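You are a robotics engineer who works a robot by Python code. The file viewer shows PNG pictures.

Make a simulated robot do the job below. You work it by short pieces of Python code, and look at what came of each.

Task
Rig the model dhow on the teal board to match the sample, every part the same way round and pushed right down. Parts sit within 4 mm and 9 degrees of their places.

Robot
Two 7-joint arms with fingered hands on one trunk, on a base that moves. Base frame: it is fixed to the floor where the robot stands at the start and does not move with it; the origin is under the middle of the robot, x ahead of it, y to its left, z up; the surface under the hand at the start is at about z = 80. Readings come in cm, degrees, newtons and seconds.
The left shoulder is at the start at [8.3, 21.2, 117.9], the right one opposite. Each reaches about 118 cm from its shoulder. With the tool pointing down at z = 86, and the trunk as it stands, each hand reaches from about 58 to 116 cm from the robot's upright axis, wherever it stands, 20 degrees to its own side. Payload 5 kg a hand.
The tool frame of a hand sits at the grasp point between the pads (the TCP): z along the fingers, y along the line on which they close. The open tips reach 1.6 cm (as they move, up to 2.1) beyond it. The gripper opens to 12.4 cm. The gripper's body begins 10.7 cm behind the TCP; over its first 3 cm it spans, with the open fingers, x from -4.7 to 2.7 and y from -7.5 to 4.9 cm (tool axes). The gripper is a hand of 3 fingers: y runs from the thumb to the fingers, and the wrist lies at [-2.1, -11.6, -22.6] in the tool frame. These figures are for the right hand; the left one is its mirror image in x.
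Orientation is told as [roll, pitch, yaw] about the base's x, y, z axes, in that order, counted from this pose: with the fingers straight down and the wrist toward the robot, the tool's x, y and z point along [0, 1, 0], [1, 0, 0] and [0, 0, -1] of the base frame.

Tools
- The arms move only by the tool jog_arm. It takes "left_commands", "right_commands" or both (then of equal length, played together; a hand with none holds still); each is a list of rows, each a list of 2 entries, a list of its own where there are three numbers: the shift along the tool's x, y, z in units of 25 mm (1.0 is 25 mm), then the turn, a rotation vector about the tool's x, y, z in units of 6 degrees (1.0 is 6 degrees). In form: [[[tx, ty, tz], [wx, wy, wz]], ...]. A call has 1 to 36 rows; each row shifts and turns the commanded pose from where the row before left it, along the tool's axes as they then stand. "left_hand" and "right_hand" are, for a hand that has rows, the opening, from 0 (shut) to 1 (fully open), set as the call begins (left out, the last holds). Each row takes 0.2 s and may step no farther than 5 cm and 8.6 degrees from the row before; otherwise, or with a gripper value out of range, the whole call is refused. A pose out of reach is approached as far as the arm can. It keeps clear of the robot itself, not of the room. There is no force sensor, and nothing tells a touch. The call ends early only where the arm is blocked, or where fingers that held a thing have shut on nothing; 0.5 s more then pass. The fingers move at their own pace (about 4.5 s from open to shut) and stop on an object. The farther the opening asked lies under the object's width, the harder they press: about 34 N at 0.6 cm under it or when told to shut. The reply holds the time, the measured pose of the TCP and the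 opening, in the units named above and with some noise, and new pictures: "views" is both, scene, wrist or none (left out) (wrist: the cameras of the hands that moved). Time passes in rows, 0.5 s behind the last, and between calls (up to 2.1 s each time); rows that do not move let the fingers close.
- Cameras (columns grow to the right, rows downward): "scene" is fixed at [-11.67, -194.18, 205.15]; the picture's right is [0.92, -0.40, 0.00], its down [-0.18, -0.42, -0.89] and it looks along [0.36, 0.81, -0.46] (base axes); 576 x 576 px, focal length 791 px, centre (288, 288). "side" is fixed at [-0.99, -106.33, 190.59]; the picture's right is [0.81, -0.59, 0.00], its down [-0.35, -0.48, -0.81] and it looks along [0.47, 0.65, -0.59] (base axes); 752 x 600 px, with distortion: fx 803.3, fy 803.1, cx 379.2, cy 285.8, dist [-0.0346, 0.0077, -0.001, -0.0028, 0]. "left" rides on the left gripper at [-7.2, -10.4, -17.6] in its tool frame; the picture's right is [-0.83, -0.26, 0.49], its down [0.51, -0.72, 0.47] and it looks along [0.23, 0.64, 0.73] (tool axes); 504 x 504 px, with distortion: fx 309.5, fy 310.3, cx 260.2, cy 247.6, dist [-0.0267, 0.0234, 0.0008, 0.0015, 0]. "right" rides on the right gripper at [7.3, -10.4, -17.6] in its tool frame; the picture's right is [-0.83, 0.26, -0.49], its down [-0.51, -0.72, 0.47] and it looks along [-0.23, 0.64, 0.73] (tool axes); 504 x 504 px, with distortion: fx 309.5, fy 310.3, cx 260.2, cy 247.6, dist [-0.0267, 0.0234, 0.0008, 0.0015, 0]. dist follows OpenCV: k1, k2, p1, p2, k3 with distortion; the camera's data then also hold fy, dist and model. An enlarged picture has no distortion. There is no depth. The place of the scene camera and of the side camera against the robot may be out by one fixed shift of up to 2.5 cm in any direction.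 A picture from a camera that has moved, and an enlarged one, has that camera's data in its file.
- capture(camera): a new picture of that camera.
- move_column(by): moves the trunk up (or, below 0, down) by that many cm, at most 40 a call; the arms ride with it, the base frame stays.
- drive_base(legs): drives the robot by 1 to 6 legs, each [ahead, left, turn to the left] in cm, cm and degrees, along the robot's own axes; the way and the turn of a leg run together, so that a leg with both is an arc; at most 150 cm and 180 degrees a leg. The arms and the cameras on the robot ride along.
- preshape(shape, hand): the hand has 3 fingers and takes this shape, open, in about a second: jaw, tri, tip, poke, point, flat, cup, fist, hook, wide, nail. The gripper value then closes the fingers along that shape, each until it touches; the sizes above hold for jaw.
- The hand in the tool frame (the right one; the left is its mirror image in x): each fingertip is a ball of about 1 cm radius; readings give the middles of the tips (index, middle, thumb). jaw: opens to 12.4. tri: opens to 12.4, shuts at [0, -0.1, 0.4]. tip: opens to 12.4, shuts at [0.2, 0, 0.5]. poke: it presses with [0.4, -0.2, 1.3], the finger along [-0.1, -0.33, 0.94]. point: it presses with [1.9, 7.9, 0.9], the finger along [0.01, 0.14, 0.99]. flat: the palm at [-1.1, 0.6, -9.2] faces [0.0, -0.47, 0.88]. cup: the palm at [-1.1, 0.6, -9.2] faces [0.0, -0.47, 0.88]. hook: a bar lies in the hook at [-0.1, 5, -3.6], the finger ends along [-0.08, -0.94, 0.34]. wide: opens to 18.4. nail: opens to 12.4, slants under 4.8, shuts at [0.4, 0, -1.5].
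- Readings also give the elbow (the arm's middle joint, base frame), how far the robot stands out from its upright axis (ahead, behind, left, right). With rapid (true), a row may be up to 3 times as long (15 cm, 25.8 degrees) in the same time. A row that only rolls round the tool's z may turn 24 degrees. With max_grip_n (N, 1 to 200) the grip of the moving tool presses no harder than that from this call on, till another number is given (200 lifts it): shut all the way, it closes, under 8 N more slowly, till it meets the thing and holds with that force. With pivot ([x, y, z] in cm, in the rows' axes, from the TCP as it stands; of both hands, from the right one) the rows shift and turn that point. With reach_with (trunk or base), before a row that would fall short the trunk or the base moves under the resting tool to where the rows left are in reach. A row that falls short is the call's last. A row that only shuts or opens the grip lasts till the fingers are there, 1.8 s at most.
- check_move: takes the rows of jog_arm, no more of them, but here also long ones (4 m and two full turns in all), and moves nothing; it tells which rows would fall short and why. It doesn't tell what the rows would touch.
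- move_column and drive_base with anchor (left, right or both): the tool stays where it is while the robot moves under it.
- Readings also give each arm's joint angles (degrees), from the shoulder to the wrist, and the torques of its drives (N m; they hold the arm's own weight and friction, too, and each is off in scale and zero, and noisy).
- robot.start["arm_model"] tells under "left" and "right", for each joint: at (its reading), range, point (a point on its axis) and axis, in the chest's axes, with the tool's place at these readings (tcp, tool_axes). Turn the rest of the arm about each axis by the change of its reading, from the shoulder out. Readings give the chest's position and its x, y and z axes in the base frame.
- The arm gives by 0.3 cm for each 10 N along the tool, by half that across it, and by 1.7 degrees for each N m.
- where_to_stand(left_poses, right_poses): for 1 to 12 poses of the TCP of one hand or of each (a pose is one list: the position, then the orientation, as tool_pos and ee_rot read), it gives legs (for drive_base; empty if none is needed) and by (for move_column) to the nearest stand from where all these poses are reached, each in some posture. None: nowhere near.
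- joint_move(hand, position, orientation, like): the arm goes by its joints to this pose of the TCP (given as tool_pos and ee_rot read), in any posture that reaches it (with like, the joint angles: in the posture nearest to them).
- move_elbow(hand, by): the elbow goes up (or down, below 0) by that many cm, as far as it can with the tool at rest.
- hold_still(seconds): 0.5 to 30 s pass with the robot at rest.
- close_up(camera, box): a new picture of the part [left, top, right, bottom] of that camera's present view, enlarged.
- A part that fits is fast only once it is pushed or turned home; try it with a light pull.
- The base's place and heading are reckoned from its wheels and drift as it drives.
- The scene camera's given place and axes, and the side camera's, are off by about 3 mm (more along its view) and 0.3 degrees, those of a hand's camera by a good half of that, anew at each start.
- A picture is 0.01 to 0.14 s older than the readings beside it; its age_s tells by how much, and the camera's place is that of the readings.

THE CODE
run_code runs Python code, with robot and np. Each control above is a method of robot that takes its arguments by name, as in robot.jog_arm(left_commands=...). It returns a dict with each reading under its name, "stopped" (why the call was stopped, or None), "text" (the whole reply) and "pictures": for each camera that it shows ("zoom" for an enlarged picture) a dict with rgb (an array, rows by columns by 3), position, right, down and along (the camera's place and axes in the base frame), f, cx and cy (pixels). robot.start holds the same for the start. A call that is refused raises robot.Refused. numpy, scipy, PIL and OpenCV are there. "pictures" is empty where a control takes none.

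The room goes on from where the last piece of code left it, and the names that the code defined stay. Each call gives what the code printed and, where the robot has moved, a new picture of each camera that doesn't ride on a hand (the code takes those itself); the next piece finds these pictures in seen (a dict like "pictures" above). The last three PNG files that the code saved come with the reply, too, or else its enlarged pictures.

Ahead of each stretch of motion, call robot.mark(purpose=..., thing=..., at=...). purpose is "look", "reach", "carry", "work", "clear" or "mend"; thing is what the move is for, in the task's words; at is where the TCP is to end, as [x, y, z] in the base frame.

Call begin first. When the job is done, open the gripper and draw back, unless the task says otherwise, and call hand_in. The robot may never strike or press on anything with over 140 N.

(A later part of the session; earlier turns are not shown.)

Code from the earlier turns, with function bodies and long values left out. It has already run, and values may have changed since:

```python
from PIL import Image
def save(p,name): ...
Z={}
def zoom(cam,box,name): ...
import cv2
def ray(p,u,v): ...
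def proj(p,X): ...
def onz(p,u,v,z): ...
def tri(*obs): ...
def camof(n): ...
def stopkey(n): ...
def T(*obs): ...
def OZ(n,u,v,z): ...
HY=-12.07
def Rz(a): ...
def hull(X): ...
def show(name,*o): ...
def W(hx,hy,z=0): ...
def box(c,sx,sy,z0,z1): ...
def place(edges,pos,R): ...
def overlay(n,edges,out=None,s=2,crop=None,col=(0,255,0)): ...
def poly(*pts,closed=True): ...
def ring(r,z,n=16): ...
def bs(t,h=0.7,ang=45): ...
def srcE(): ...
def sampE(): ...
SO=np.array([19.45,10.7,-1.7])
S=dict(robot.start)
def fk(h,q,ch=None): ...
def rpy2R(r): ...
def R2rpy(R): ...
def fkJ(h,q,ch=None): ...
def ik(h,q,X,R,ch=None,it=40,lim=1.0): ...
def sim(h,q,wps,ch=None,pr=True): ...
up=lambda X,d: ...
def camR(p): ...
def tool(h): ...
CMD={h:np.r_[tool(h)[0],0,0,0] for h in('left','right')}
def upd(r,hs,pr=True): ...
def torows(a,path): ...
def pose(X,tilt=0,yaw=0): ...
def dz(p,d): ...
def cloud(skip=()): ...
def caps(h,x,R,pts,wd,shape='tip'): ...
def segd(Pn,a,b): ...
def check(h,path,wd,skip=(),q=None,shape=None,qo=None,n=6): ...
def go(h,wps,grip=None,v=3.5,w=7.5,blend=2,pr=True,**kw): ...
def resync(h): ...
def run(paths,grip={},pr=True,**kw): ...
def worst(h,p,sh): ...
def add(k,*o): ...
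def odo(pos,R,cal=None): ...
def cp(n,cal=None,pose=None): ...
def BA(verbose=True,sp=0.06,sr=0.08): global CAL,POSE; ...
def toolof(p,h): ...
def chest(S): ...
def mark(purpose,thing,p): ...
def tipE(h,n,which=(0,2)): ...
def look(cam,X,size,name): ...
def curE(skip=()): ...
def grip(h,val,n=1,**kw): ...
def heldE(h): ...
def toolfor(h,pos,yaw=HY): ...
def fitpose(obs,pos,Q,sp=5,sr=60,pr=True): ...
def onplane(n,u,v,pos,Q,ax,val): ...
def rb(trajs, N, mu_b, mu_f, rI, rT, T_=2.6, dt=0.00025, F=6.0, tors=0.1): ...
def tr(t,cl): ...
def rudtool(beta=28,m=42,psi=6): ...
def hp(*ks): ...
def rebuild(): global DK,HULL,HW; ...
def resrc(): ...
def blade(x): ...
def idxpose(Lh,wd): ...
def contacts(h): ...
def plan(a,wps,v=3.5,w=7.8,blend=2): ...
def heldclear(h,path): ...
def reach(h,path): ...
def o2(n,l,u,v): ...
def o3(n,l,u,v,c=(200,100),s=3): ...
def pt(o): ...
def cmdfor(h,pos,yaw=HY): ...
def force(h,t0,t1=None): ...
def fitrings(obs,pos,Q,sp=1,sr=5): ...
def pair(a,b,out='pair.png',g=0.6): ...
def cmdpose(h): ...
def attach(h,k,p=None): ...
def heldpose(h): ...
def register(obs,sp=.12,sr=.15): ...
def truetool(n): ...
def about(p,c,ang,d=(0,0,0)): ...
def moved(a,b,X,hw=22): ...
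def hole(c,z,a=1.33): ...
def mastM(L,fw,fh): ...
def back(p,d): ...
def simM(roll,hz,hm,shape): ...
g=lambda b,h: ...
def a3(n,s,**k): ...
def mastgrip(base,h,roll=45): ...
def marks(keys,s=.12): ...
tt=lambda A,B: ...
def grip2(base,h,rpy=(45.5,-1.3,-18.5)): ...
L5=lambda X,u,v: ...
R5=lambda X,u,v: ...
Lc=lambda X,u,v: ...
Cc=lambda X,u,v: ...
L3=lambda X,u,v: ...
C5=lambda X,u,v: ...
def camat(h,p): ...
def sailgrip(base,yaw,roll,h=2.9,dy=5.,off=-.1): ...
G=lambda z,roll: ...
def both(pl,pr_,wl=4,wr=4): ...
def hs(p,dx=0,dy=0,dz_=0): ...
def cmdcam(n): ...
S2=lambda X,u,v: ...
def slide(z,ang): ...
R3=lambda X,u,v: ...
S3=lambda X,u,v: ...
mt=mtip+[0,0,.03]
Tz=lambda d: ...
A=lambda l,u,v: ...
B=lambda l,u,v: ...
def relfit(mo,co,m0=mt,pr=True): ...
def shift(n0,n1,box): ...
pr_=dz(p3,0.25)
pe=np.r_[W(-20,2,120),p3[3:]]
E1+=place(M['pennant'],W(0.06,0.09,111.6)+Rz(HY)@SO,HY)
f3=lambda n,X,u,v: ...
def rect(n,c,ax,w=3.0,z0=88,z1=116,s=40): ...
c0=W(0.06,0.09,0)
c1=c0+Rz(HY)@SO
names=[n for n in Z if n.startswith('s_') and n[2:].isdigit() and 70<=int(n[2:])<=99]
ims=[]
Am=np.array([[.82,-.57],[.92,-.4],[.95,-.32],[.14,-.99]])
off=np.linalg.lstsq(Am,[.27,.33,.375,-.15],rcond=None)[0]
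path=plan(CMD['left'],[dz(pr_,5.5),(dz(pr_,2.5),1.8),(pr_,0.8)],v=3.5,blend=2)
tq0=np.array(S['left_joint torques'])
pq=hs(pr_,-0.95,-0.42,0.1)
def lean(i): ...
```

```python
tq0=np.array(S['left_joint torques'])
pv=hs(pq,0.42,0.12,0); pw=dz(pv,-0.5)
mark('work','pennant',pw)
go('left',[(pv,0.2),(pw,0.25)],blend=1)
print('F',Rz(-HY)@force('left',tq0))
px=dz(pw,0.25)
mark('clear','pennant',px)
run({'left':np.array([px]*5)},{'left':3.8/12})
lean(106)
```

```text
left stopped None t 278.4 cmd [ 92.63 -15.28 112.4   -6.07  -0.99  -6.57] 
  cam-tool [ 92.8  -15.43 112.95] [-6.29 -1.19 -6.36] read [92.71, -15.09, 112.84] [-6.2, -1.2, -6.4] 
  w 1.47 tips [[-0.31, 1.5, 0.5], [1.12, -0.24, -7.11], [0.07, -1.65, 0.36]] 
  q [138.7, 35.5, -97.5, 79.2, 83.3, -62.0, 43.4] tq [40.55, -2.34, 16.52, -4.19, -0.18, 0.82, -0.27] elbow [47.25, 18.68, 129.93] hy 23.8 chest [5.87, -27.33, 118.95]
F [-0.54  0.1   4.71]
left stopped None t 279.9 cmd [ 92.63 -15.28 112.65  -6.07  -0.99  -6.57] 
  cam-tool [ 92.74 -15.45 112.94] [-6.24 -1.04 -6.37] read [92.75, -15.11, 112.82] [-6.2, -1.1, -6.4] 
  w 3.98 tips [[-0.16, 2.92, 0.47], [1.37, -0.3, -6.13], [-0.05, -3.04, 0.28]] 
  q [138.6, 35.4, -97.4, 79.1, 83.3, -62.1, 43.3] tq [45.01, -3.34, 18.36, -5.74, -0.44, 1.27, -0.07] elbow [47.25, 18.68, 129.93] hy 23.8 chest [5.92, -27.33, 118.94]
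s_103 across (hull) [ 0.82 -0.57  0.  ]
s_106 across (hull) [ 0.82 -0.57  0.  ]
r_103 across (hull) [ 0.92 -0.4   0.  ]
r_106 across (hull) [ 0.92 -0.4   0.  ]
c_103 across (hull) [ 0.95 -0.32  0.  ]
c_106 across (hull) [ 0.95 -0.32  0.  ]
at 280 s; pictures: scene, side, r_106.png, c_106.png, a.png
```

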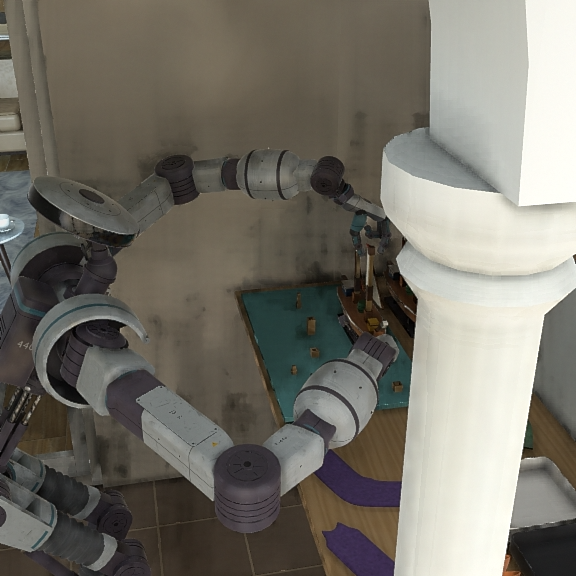

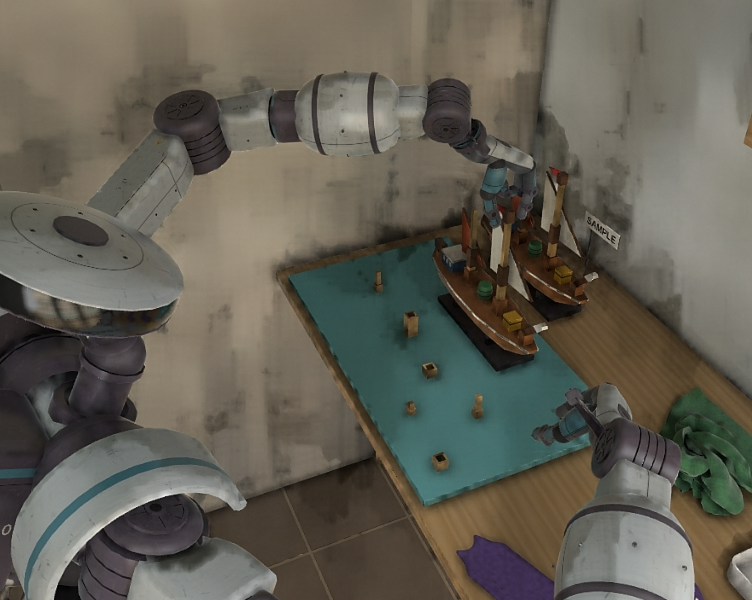

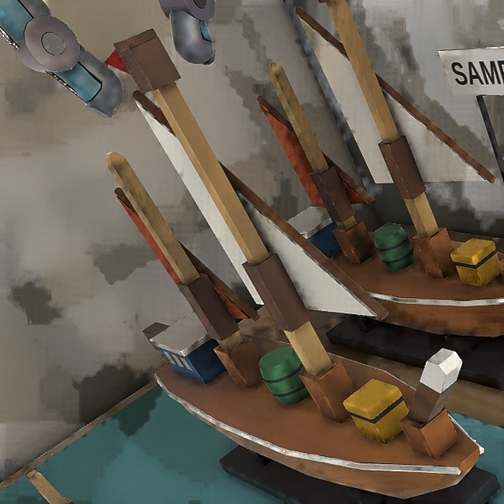

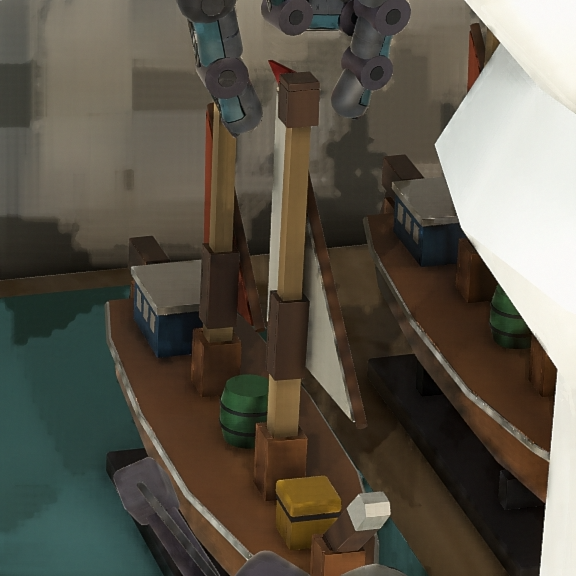

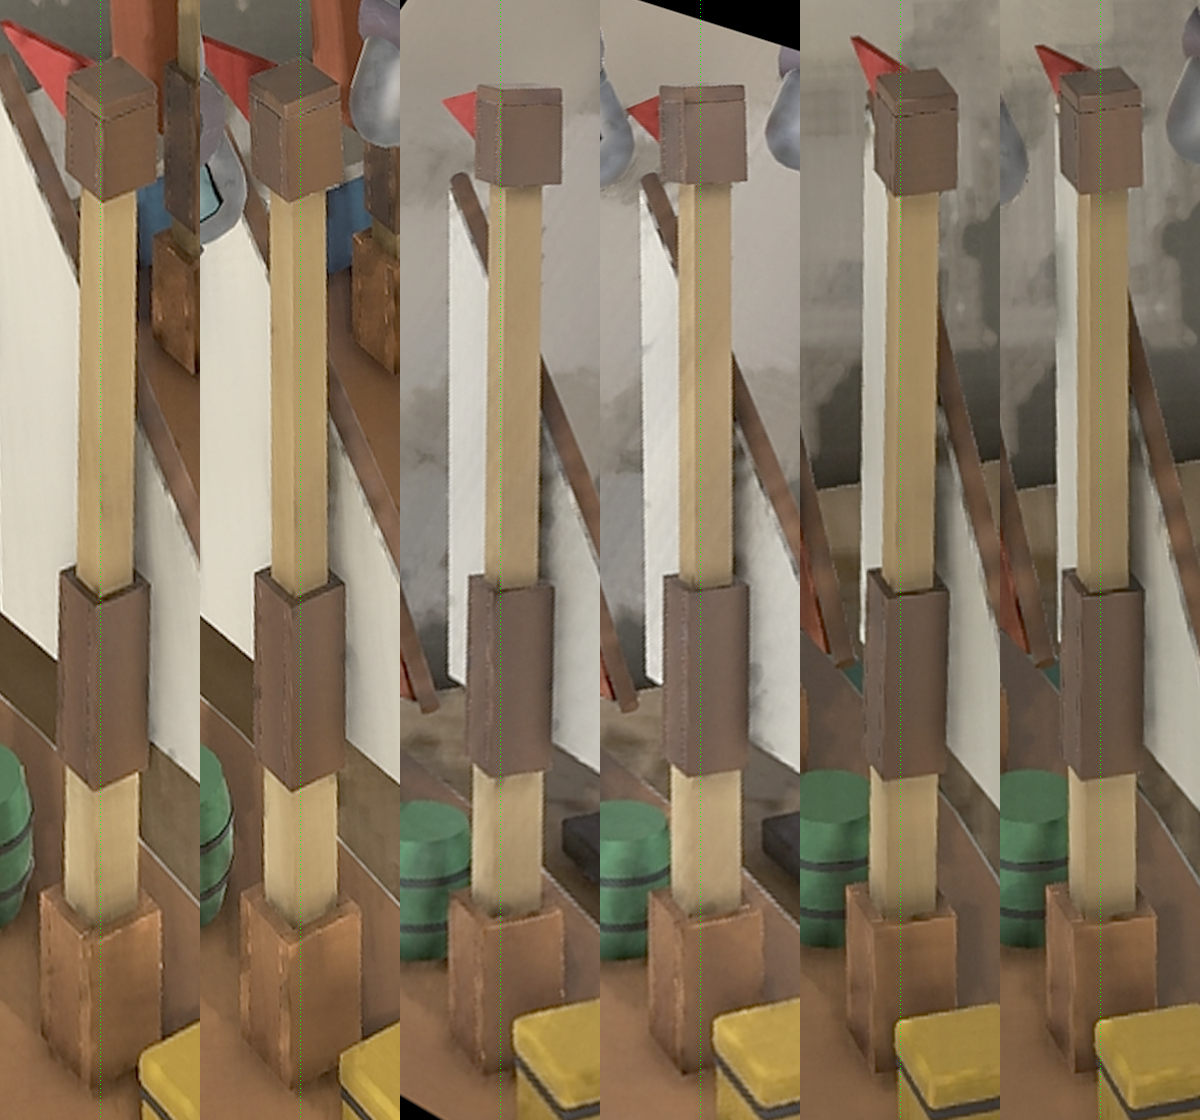

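```python
path=plan(CMD['left'],[(dz(px,2.8),1.2),(dz(px,6.3),2.2),pe],v=3.5,blend=2)
check('left',path,4.0)
if reach('left',path):
    mark('clear','pennant',pe)
    run({'left':path})
    r=robot.hold_still(seconds=6); upd(r,['left'],False)
    look('left',W(0,0,104),30,'l_107'); look('side',W(9,6,99),44,'s_108')
    look('side',W(0,0,102),28,'s_107'); look('right',W(0,0,102),30,'r_107'); look('scene',W(0,0,102),30,'c_107')
    Image.fromarray(np.hstack([rect(n,c0,0,w=2.2) for n in ['s_106','s_107','r_106','r_107','c_106','c_107','l_101','l_107']])).save('a.png')
    overlay('s_108',[],s=2); overlay('s_107',E1,s=2)
```

```text
rows 12 ikerr 0.02 q [149  55 -95 108  86 -72  52] elb [ 35.  30. 132.] [('pennant', (0.9, 'idx', 1)), ('main', (1.3, 'idx', 0)), ('white', (5.1, 'idx', 0)), ('wall', (9.2, 'elbow', 11)), ('mizzen', (11.9, 'idx', 0)), ('sample', (15.5, 'mid', 0))]
every row is in reach
left stopped None t 282.8 cmd [ 73.68  -9.26 120.    -6.07  -0.99  -6.57] 
  cam-tool [ 73.86  -9.54 120.11] [-6.34 -1.27 -6.26] read [73.76, -9.12, 120.13] [-6.2, -1.1, -6.4] 
  w 4.05 tips [[-0.12, 2.99, 0.42], [1.31, -0.41, -5.69], [-0.05, -3.04, 0.28]] 
  q [150.0, 54.2, -96.3, 108.4, 85.8, -71.6, 52.9] tq [32.8, -8.01, 19.23, -7.28, -0.59, 1.15, -0.22] elbow [35.35, 30.34, 132.48] hy 32.7 chest [5.95, -27.33, 118.93]
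s_106 across (hull) [ 0.82 -0.57  0.  ]
s_107 across (hull) [ 0.82 -0.57  0.  ]
r_106 across (hull) [ 0.92 -0.4   0.  ]
r_107 across (hull) [ 0.92 -0.4   0.  ]
c_106 across (hull) [ 0.95 -0.32  0.  ]
c_107 across (hull) [ 0.95 -0.32  0.  ]
l_101 across (hull) [ 0.14 -0.99  0.  ]
l_107 across (hull) [ 0.15 -0.99  0.  ]
at 289 s; pictures: scene, side, a.png, o_s_108.png, o_s_107.png
```

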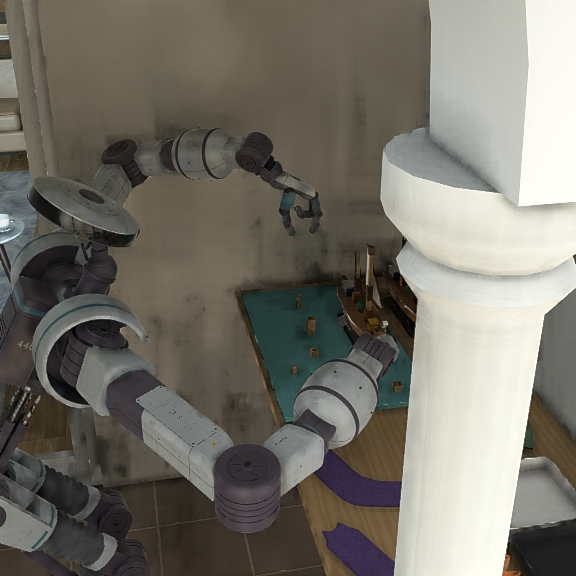

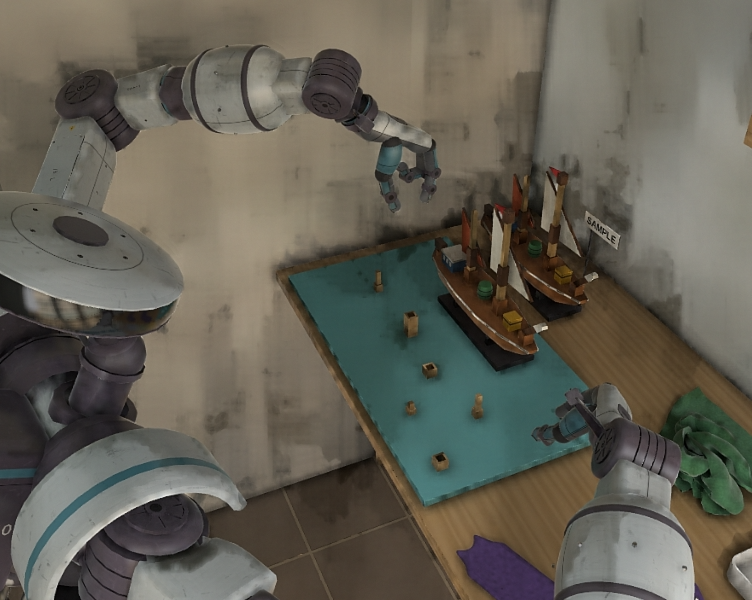

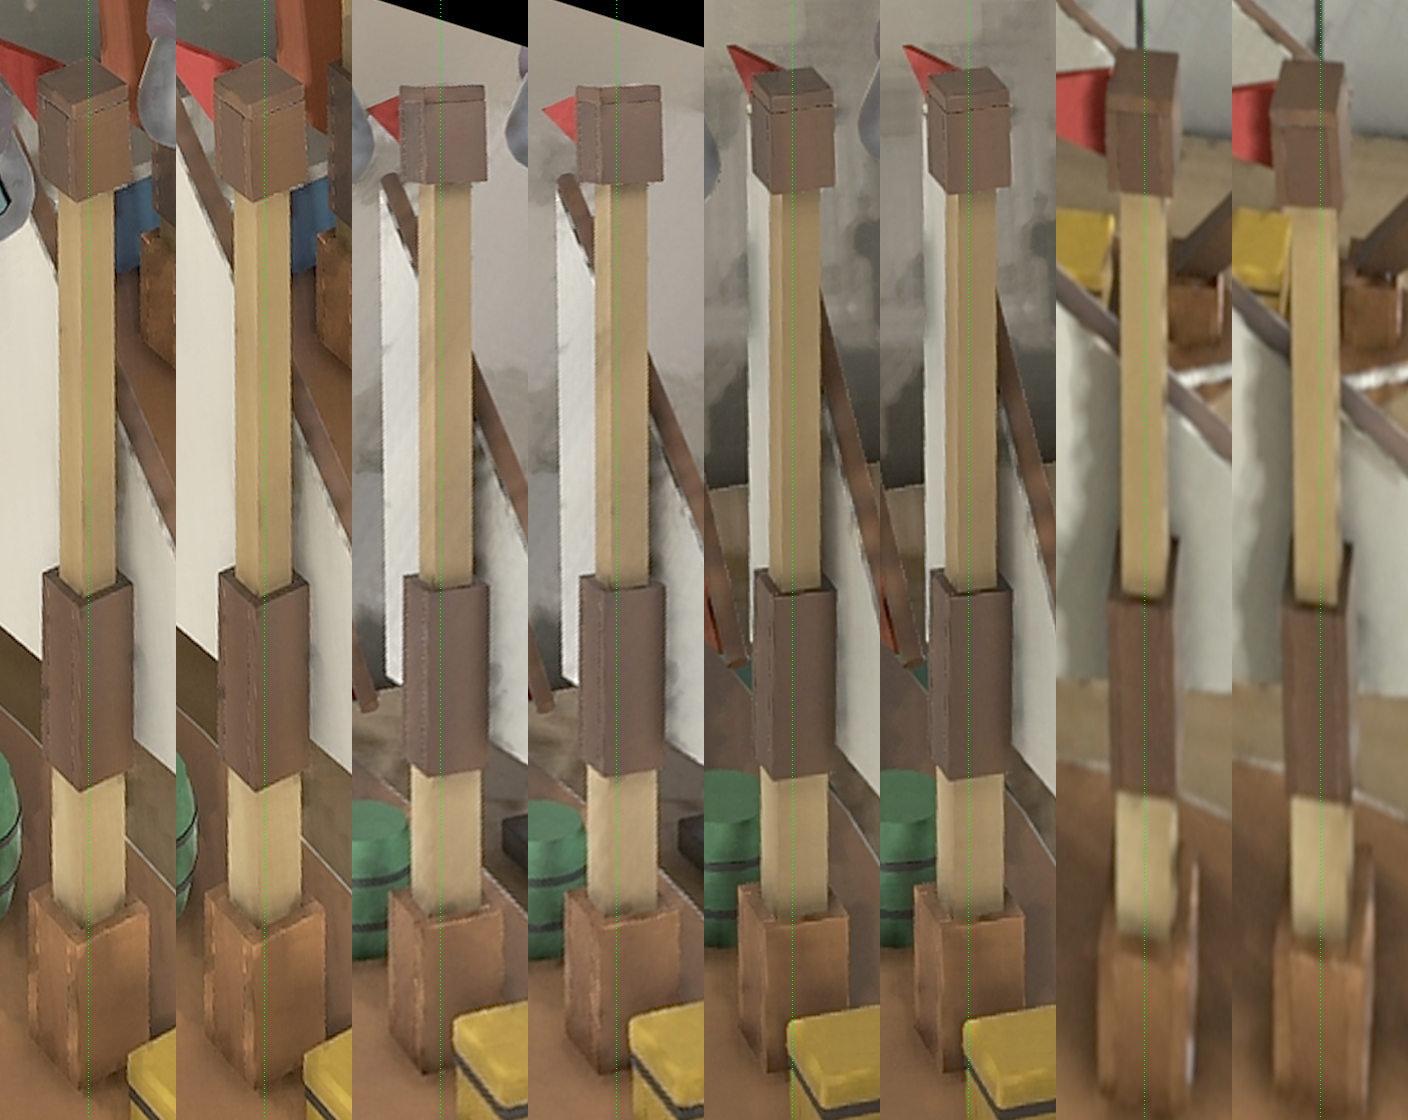

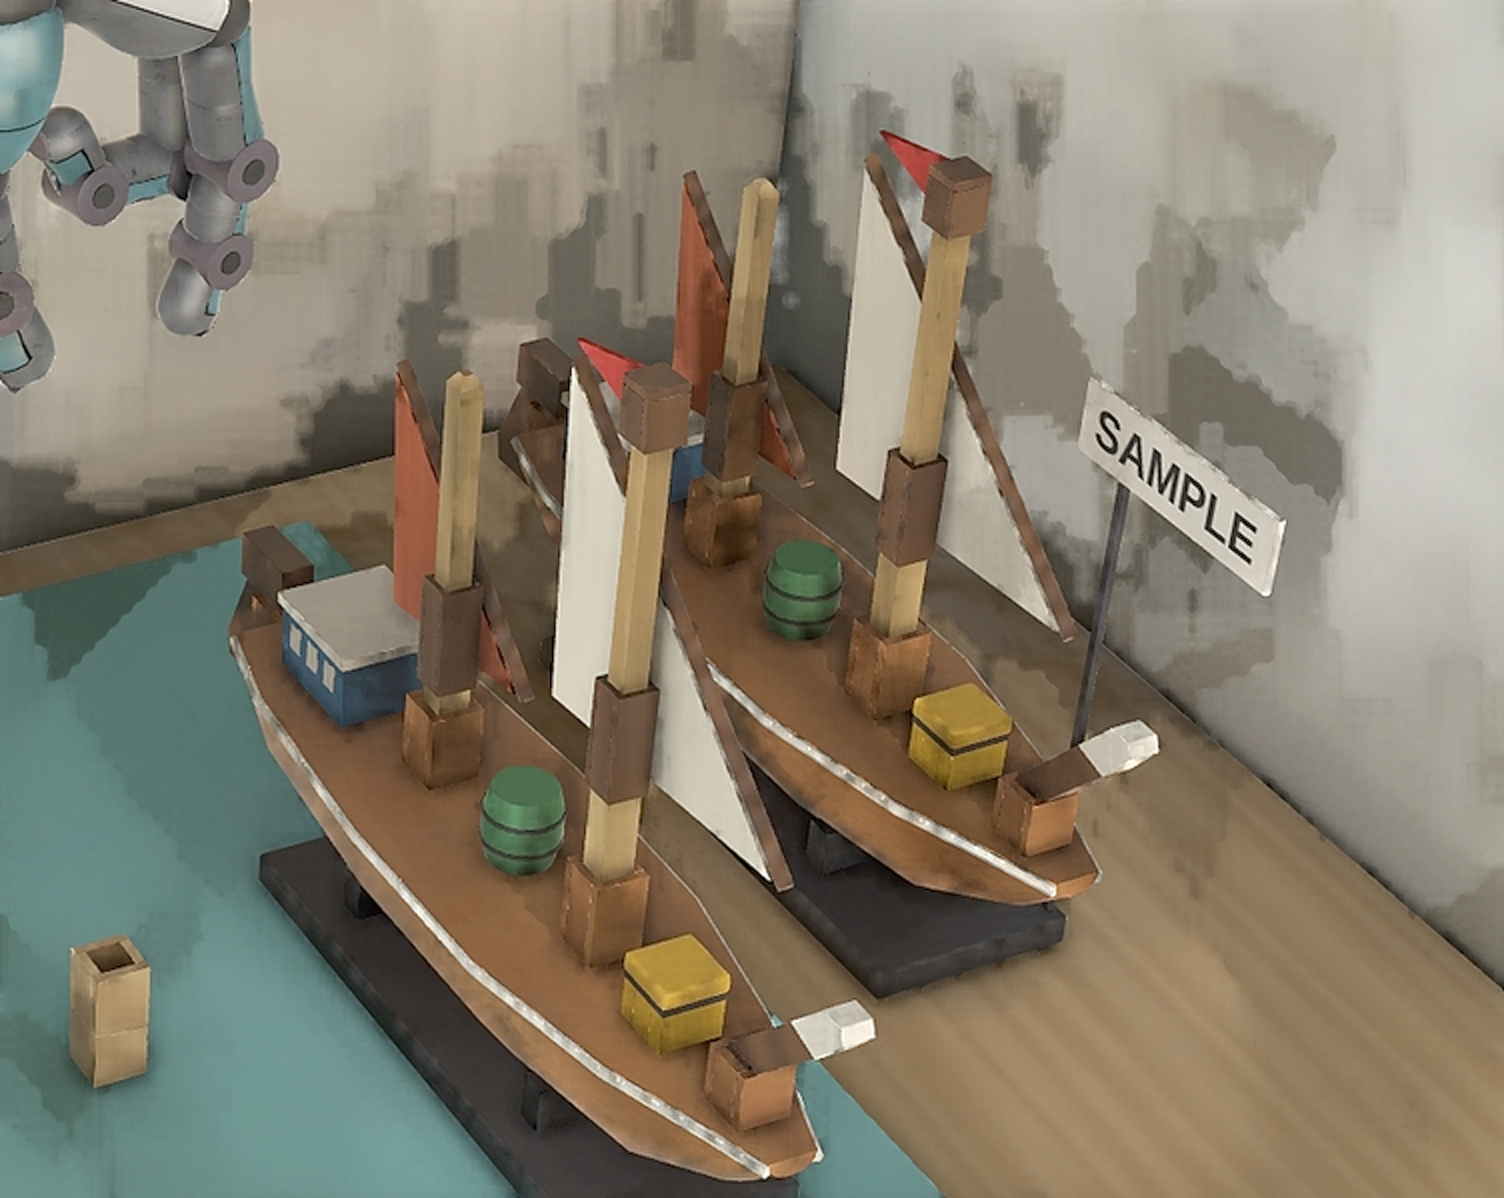

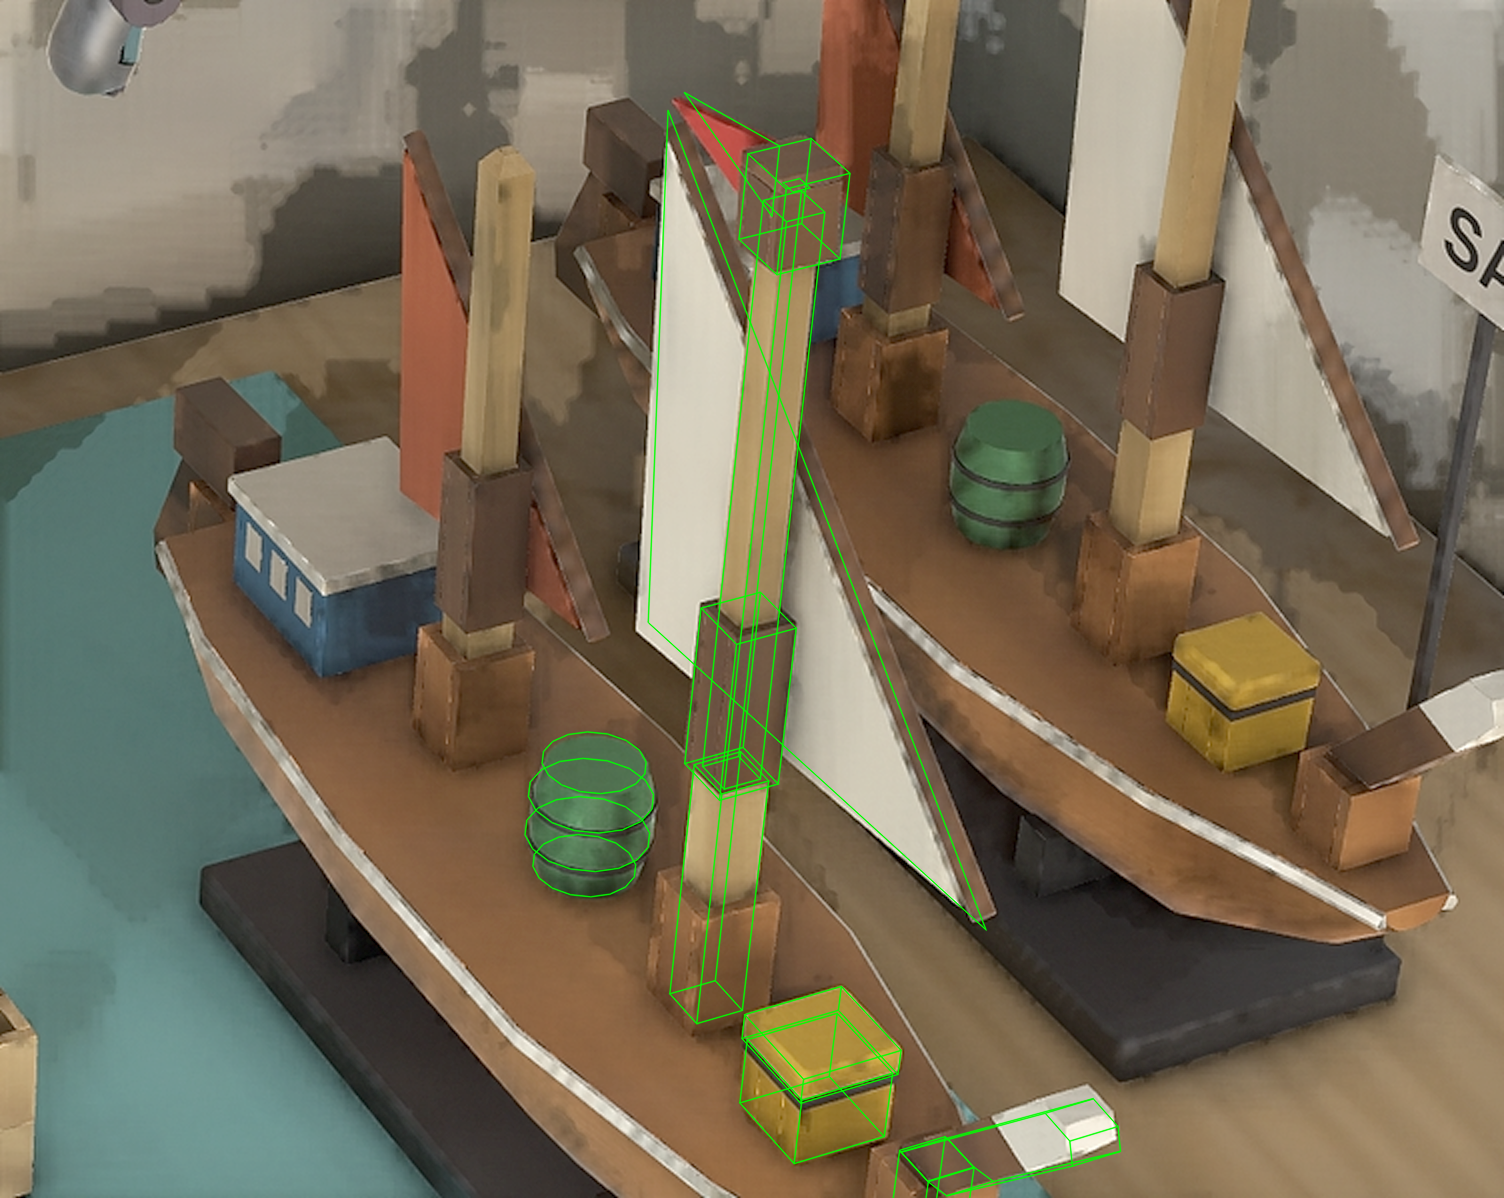

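```python
look('left',W(0,0.5,111),10,'l_110'); look('left',W(0,0,94),12,'l_111'); look('left',W(0,0,109)+Rz(HY)@SO,16,'l_112')
look('side',W(0,0,112),12,'s_110'); look('right',W(0,0,112),10,'r_110'); look('right',W(0,0,94),10,'r_111')
print([np.round(Z[n]['position'],3) for n in ['l_110','l_111','l_112']])
def R2(n,c,z0,z1): return rect(n,c,0,w=2,z0=z0,z1=z1,s=100)
Image.fromarray(np.hstack([R2('l_110',c0,106,116),R2('l_111',c0,88,98),R2('l_112',c1,103,113)])).save('a.png')
Image.fromarray(np.hstack([R2('s_110',c0,108,115),R2('s_110',c1,106.3,113.3),R2('s_84',c0,108,115)])).save('b.png')
Image.fromarray(np.hstack([R2('r_110',c0,108,115),R2('r_111',c0,89,96)])).save('c.png')
```

```text
[array([ 62.48, -13.03, 138.26]), array([ 62.48, -13.03, 138.26]), array([ 62.48, -13.03, 138.26])]
l_110 across (hull) [ 0.15 -0.99  0.  ]
l_111 across (hull) [ 0.15 -0.99  0.  ]
l_112 across (hull) [ 0.29 -0.96  0.  ]
s_110 across (hull) [ 0.82 -0.57  0.  ]
s_110 across (hull) [ 0.79 -0.62  0.  ]
s_84 across (hull) [ 0.82 -0.57  0.  ]
r_110 across (hull) [ 0.92 -0.4   0.  ]
r_111 across (hull) [ 0.92 -0.4   0.  ]
at 289 s; pictures: a.png, b.png, c.png
```

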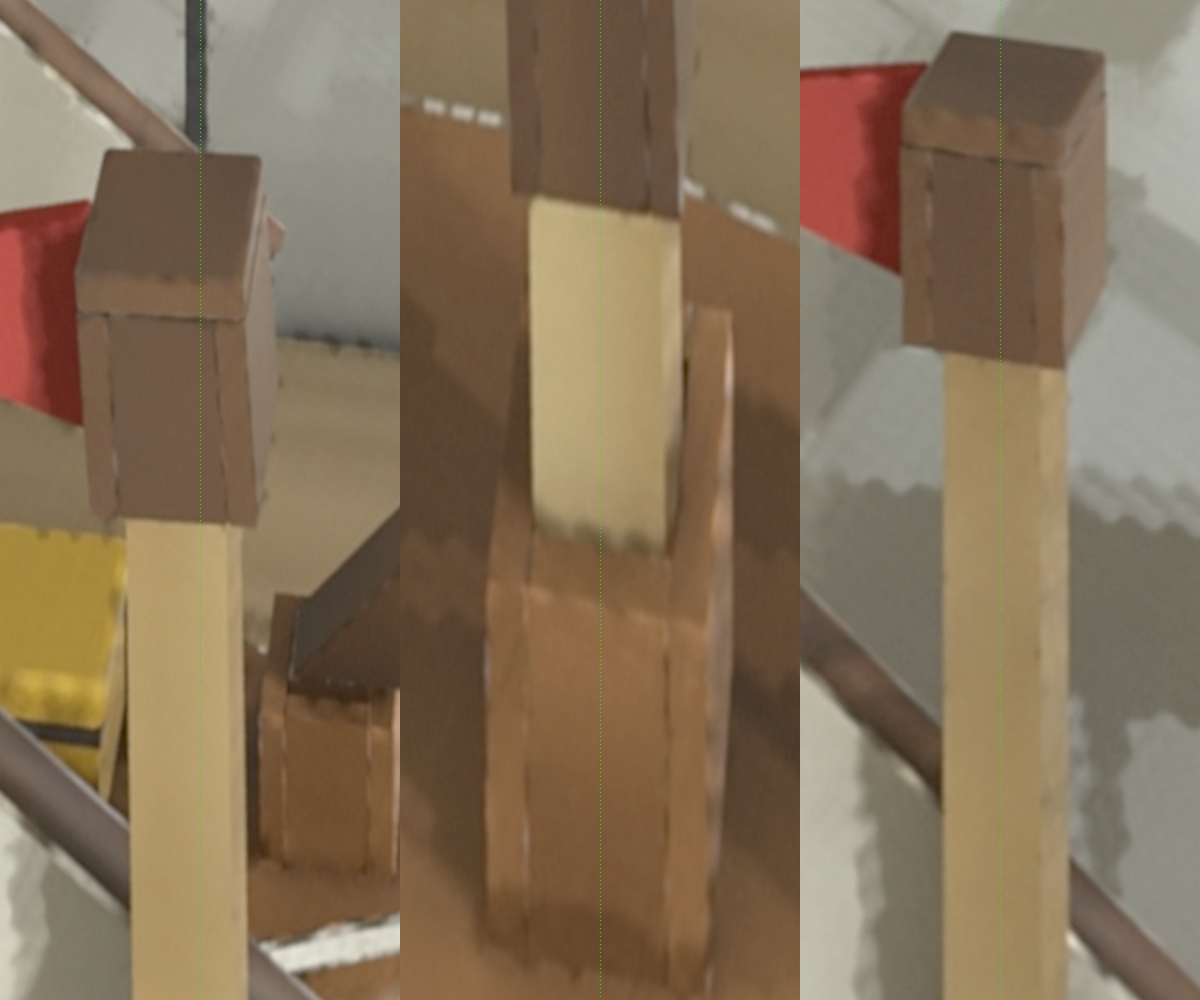

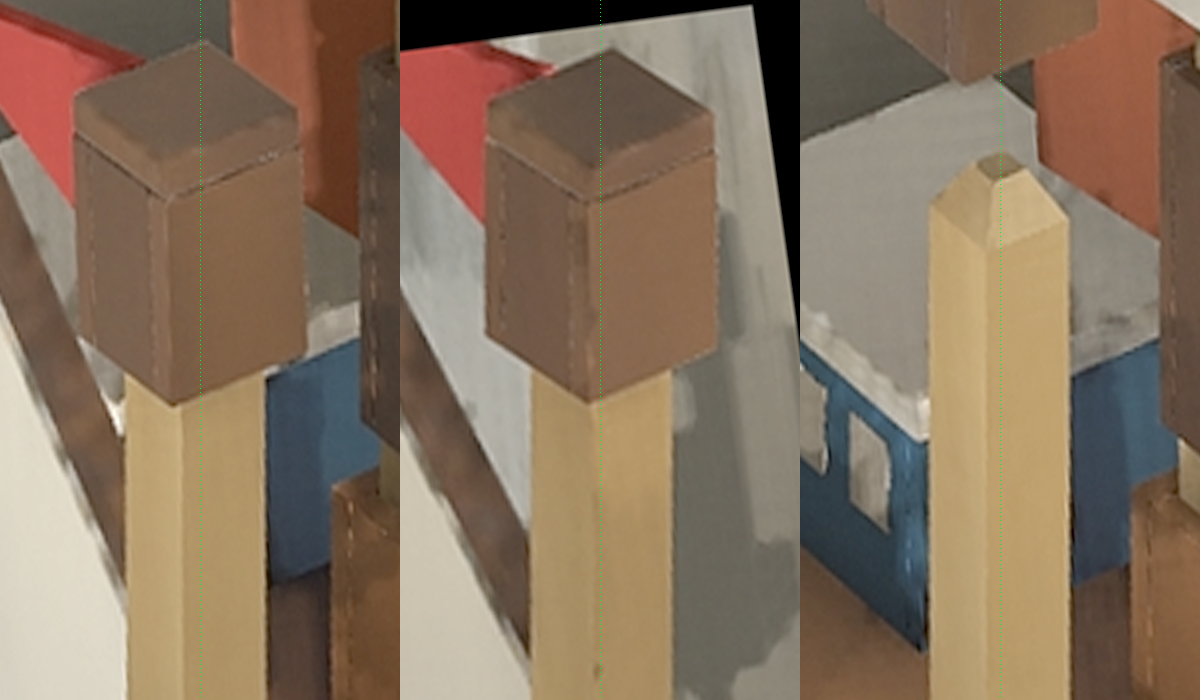

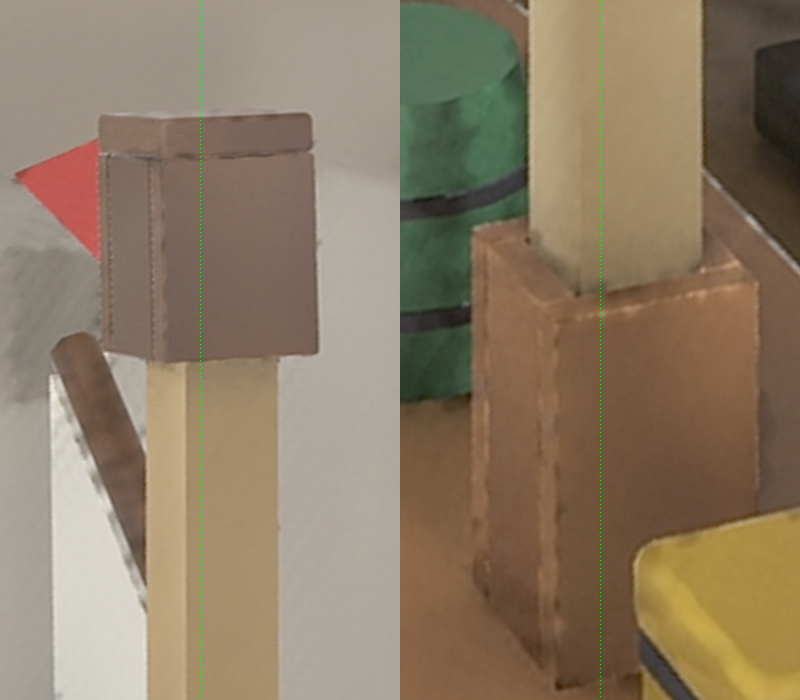

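Request:
hand_in()

```text
Handed in.
```

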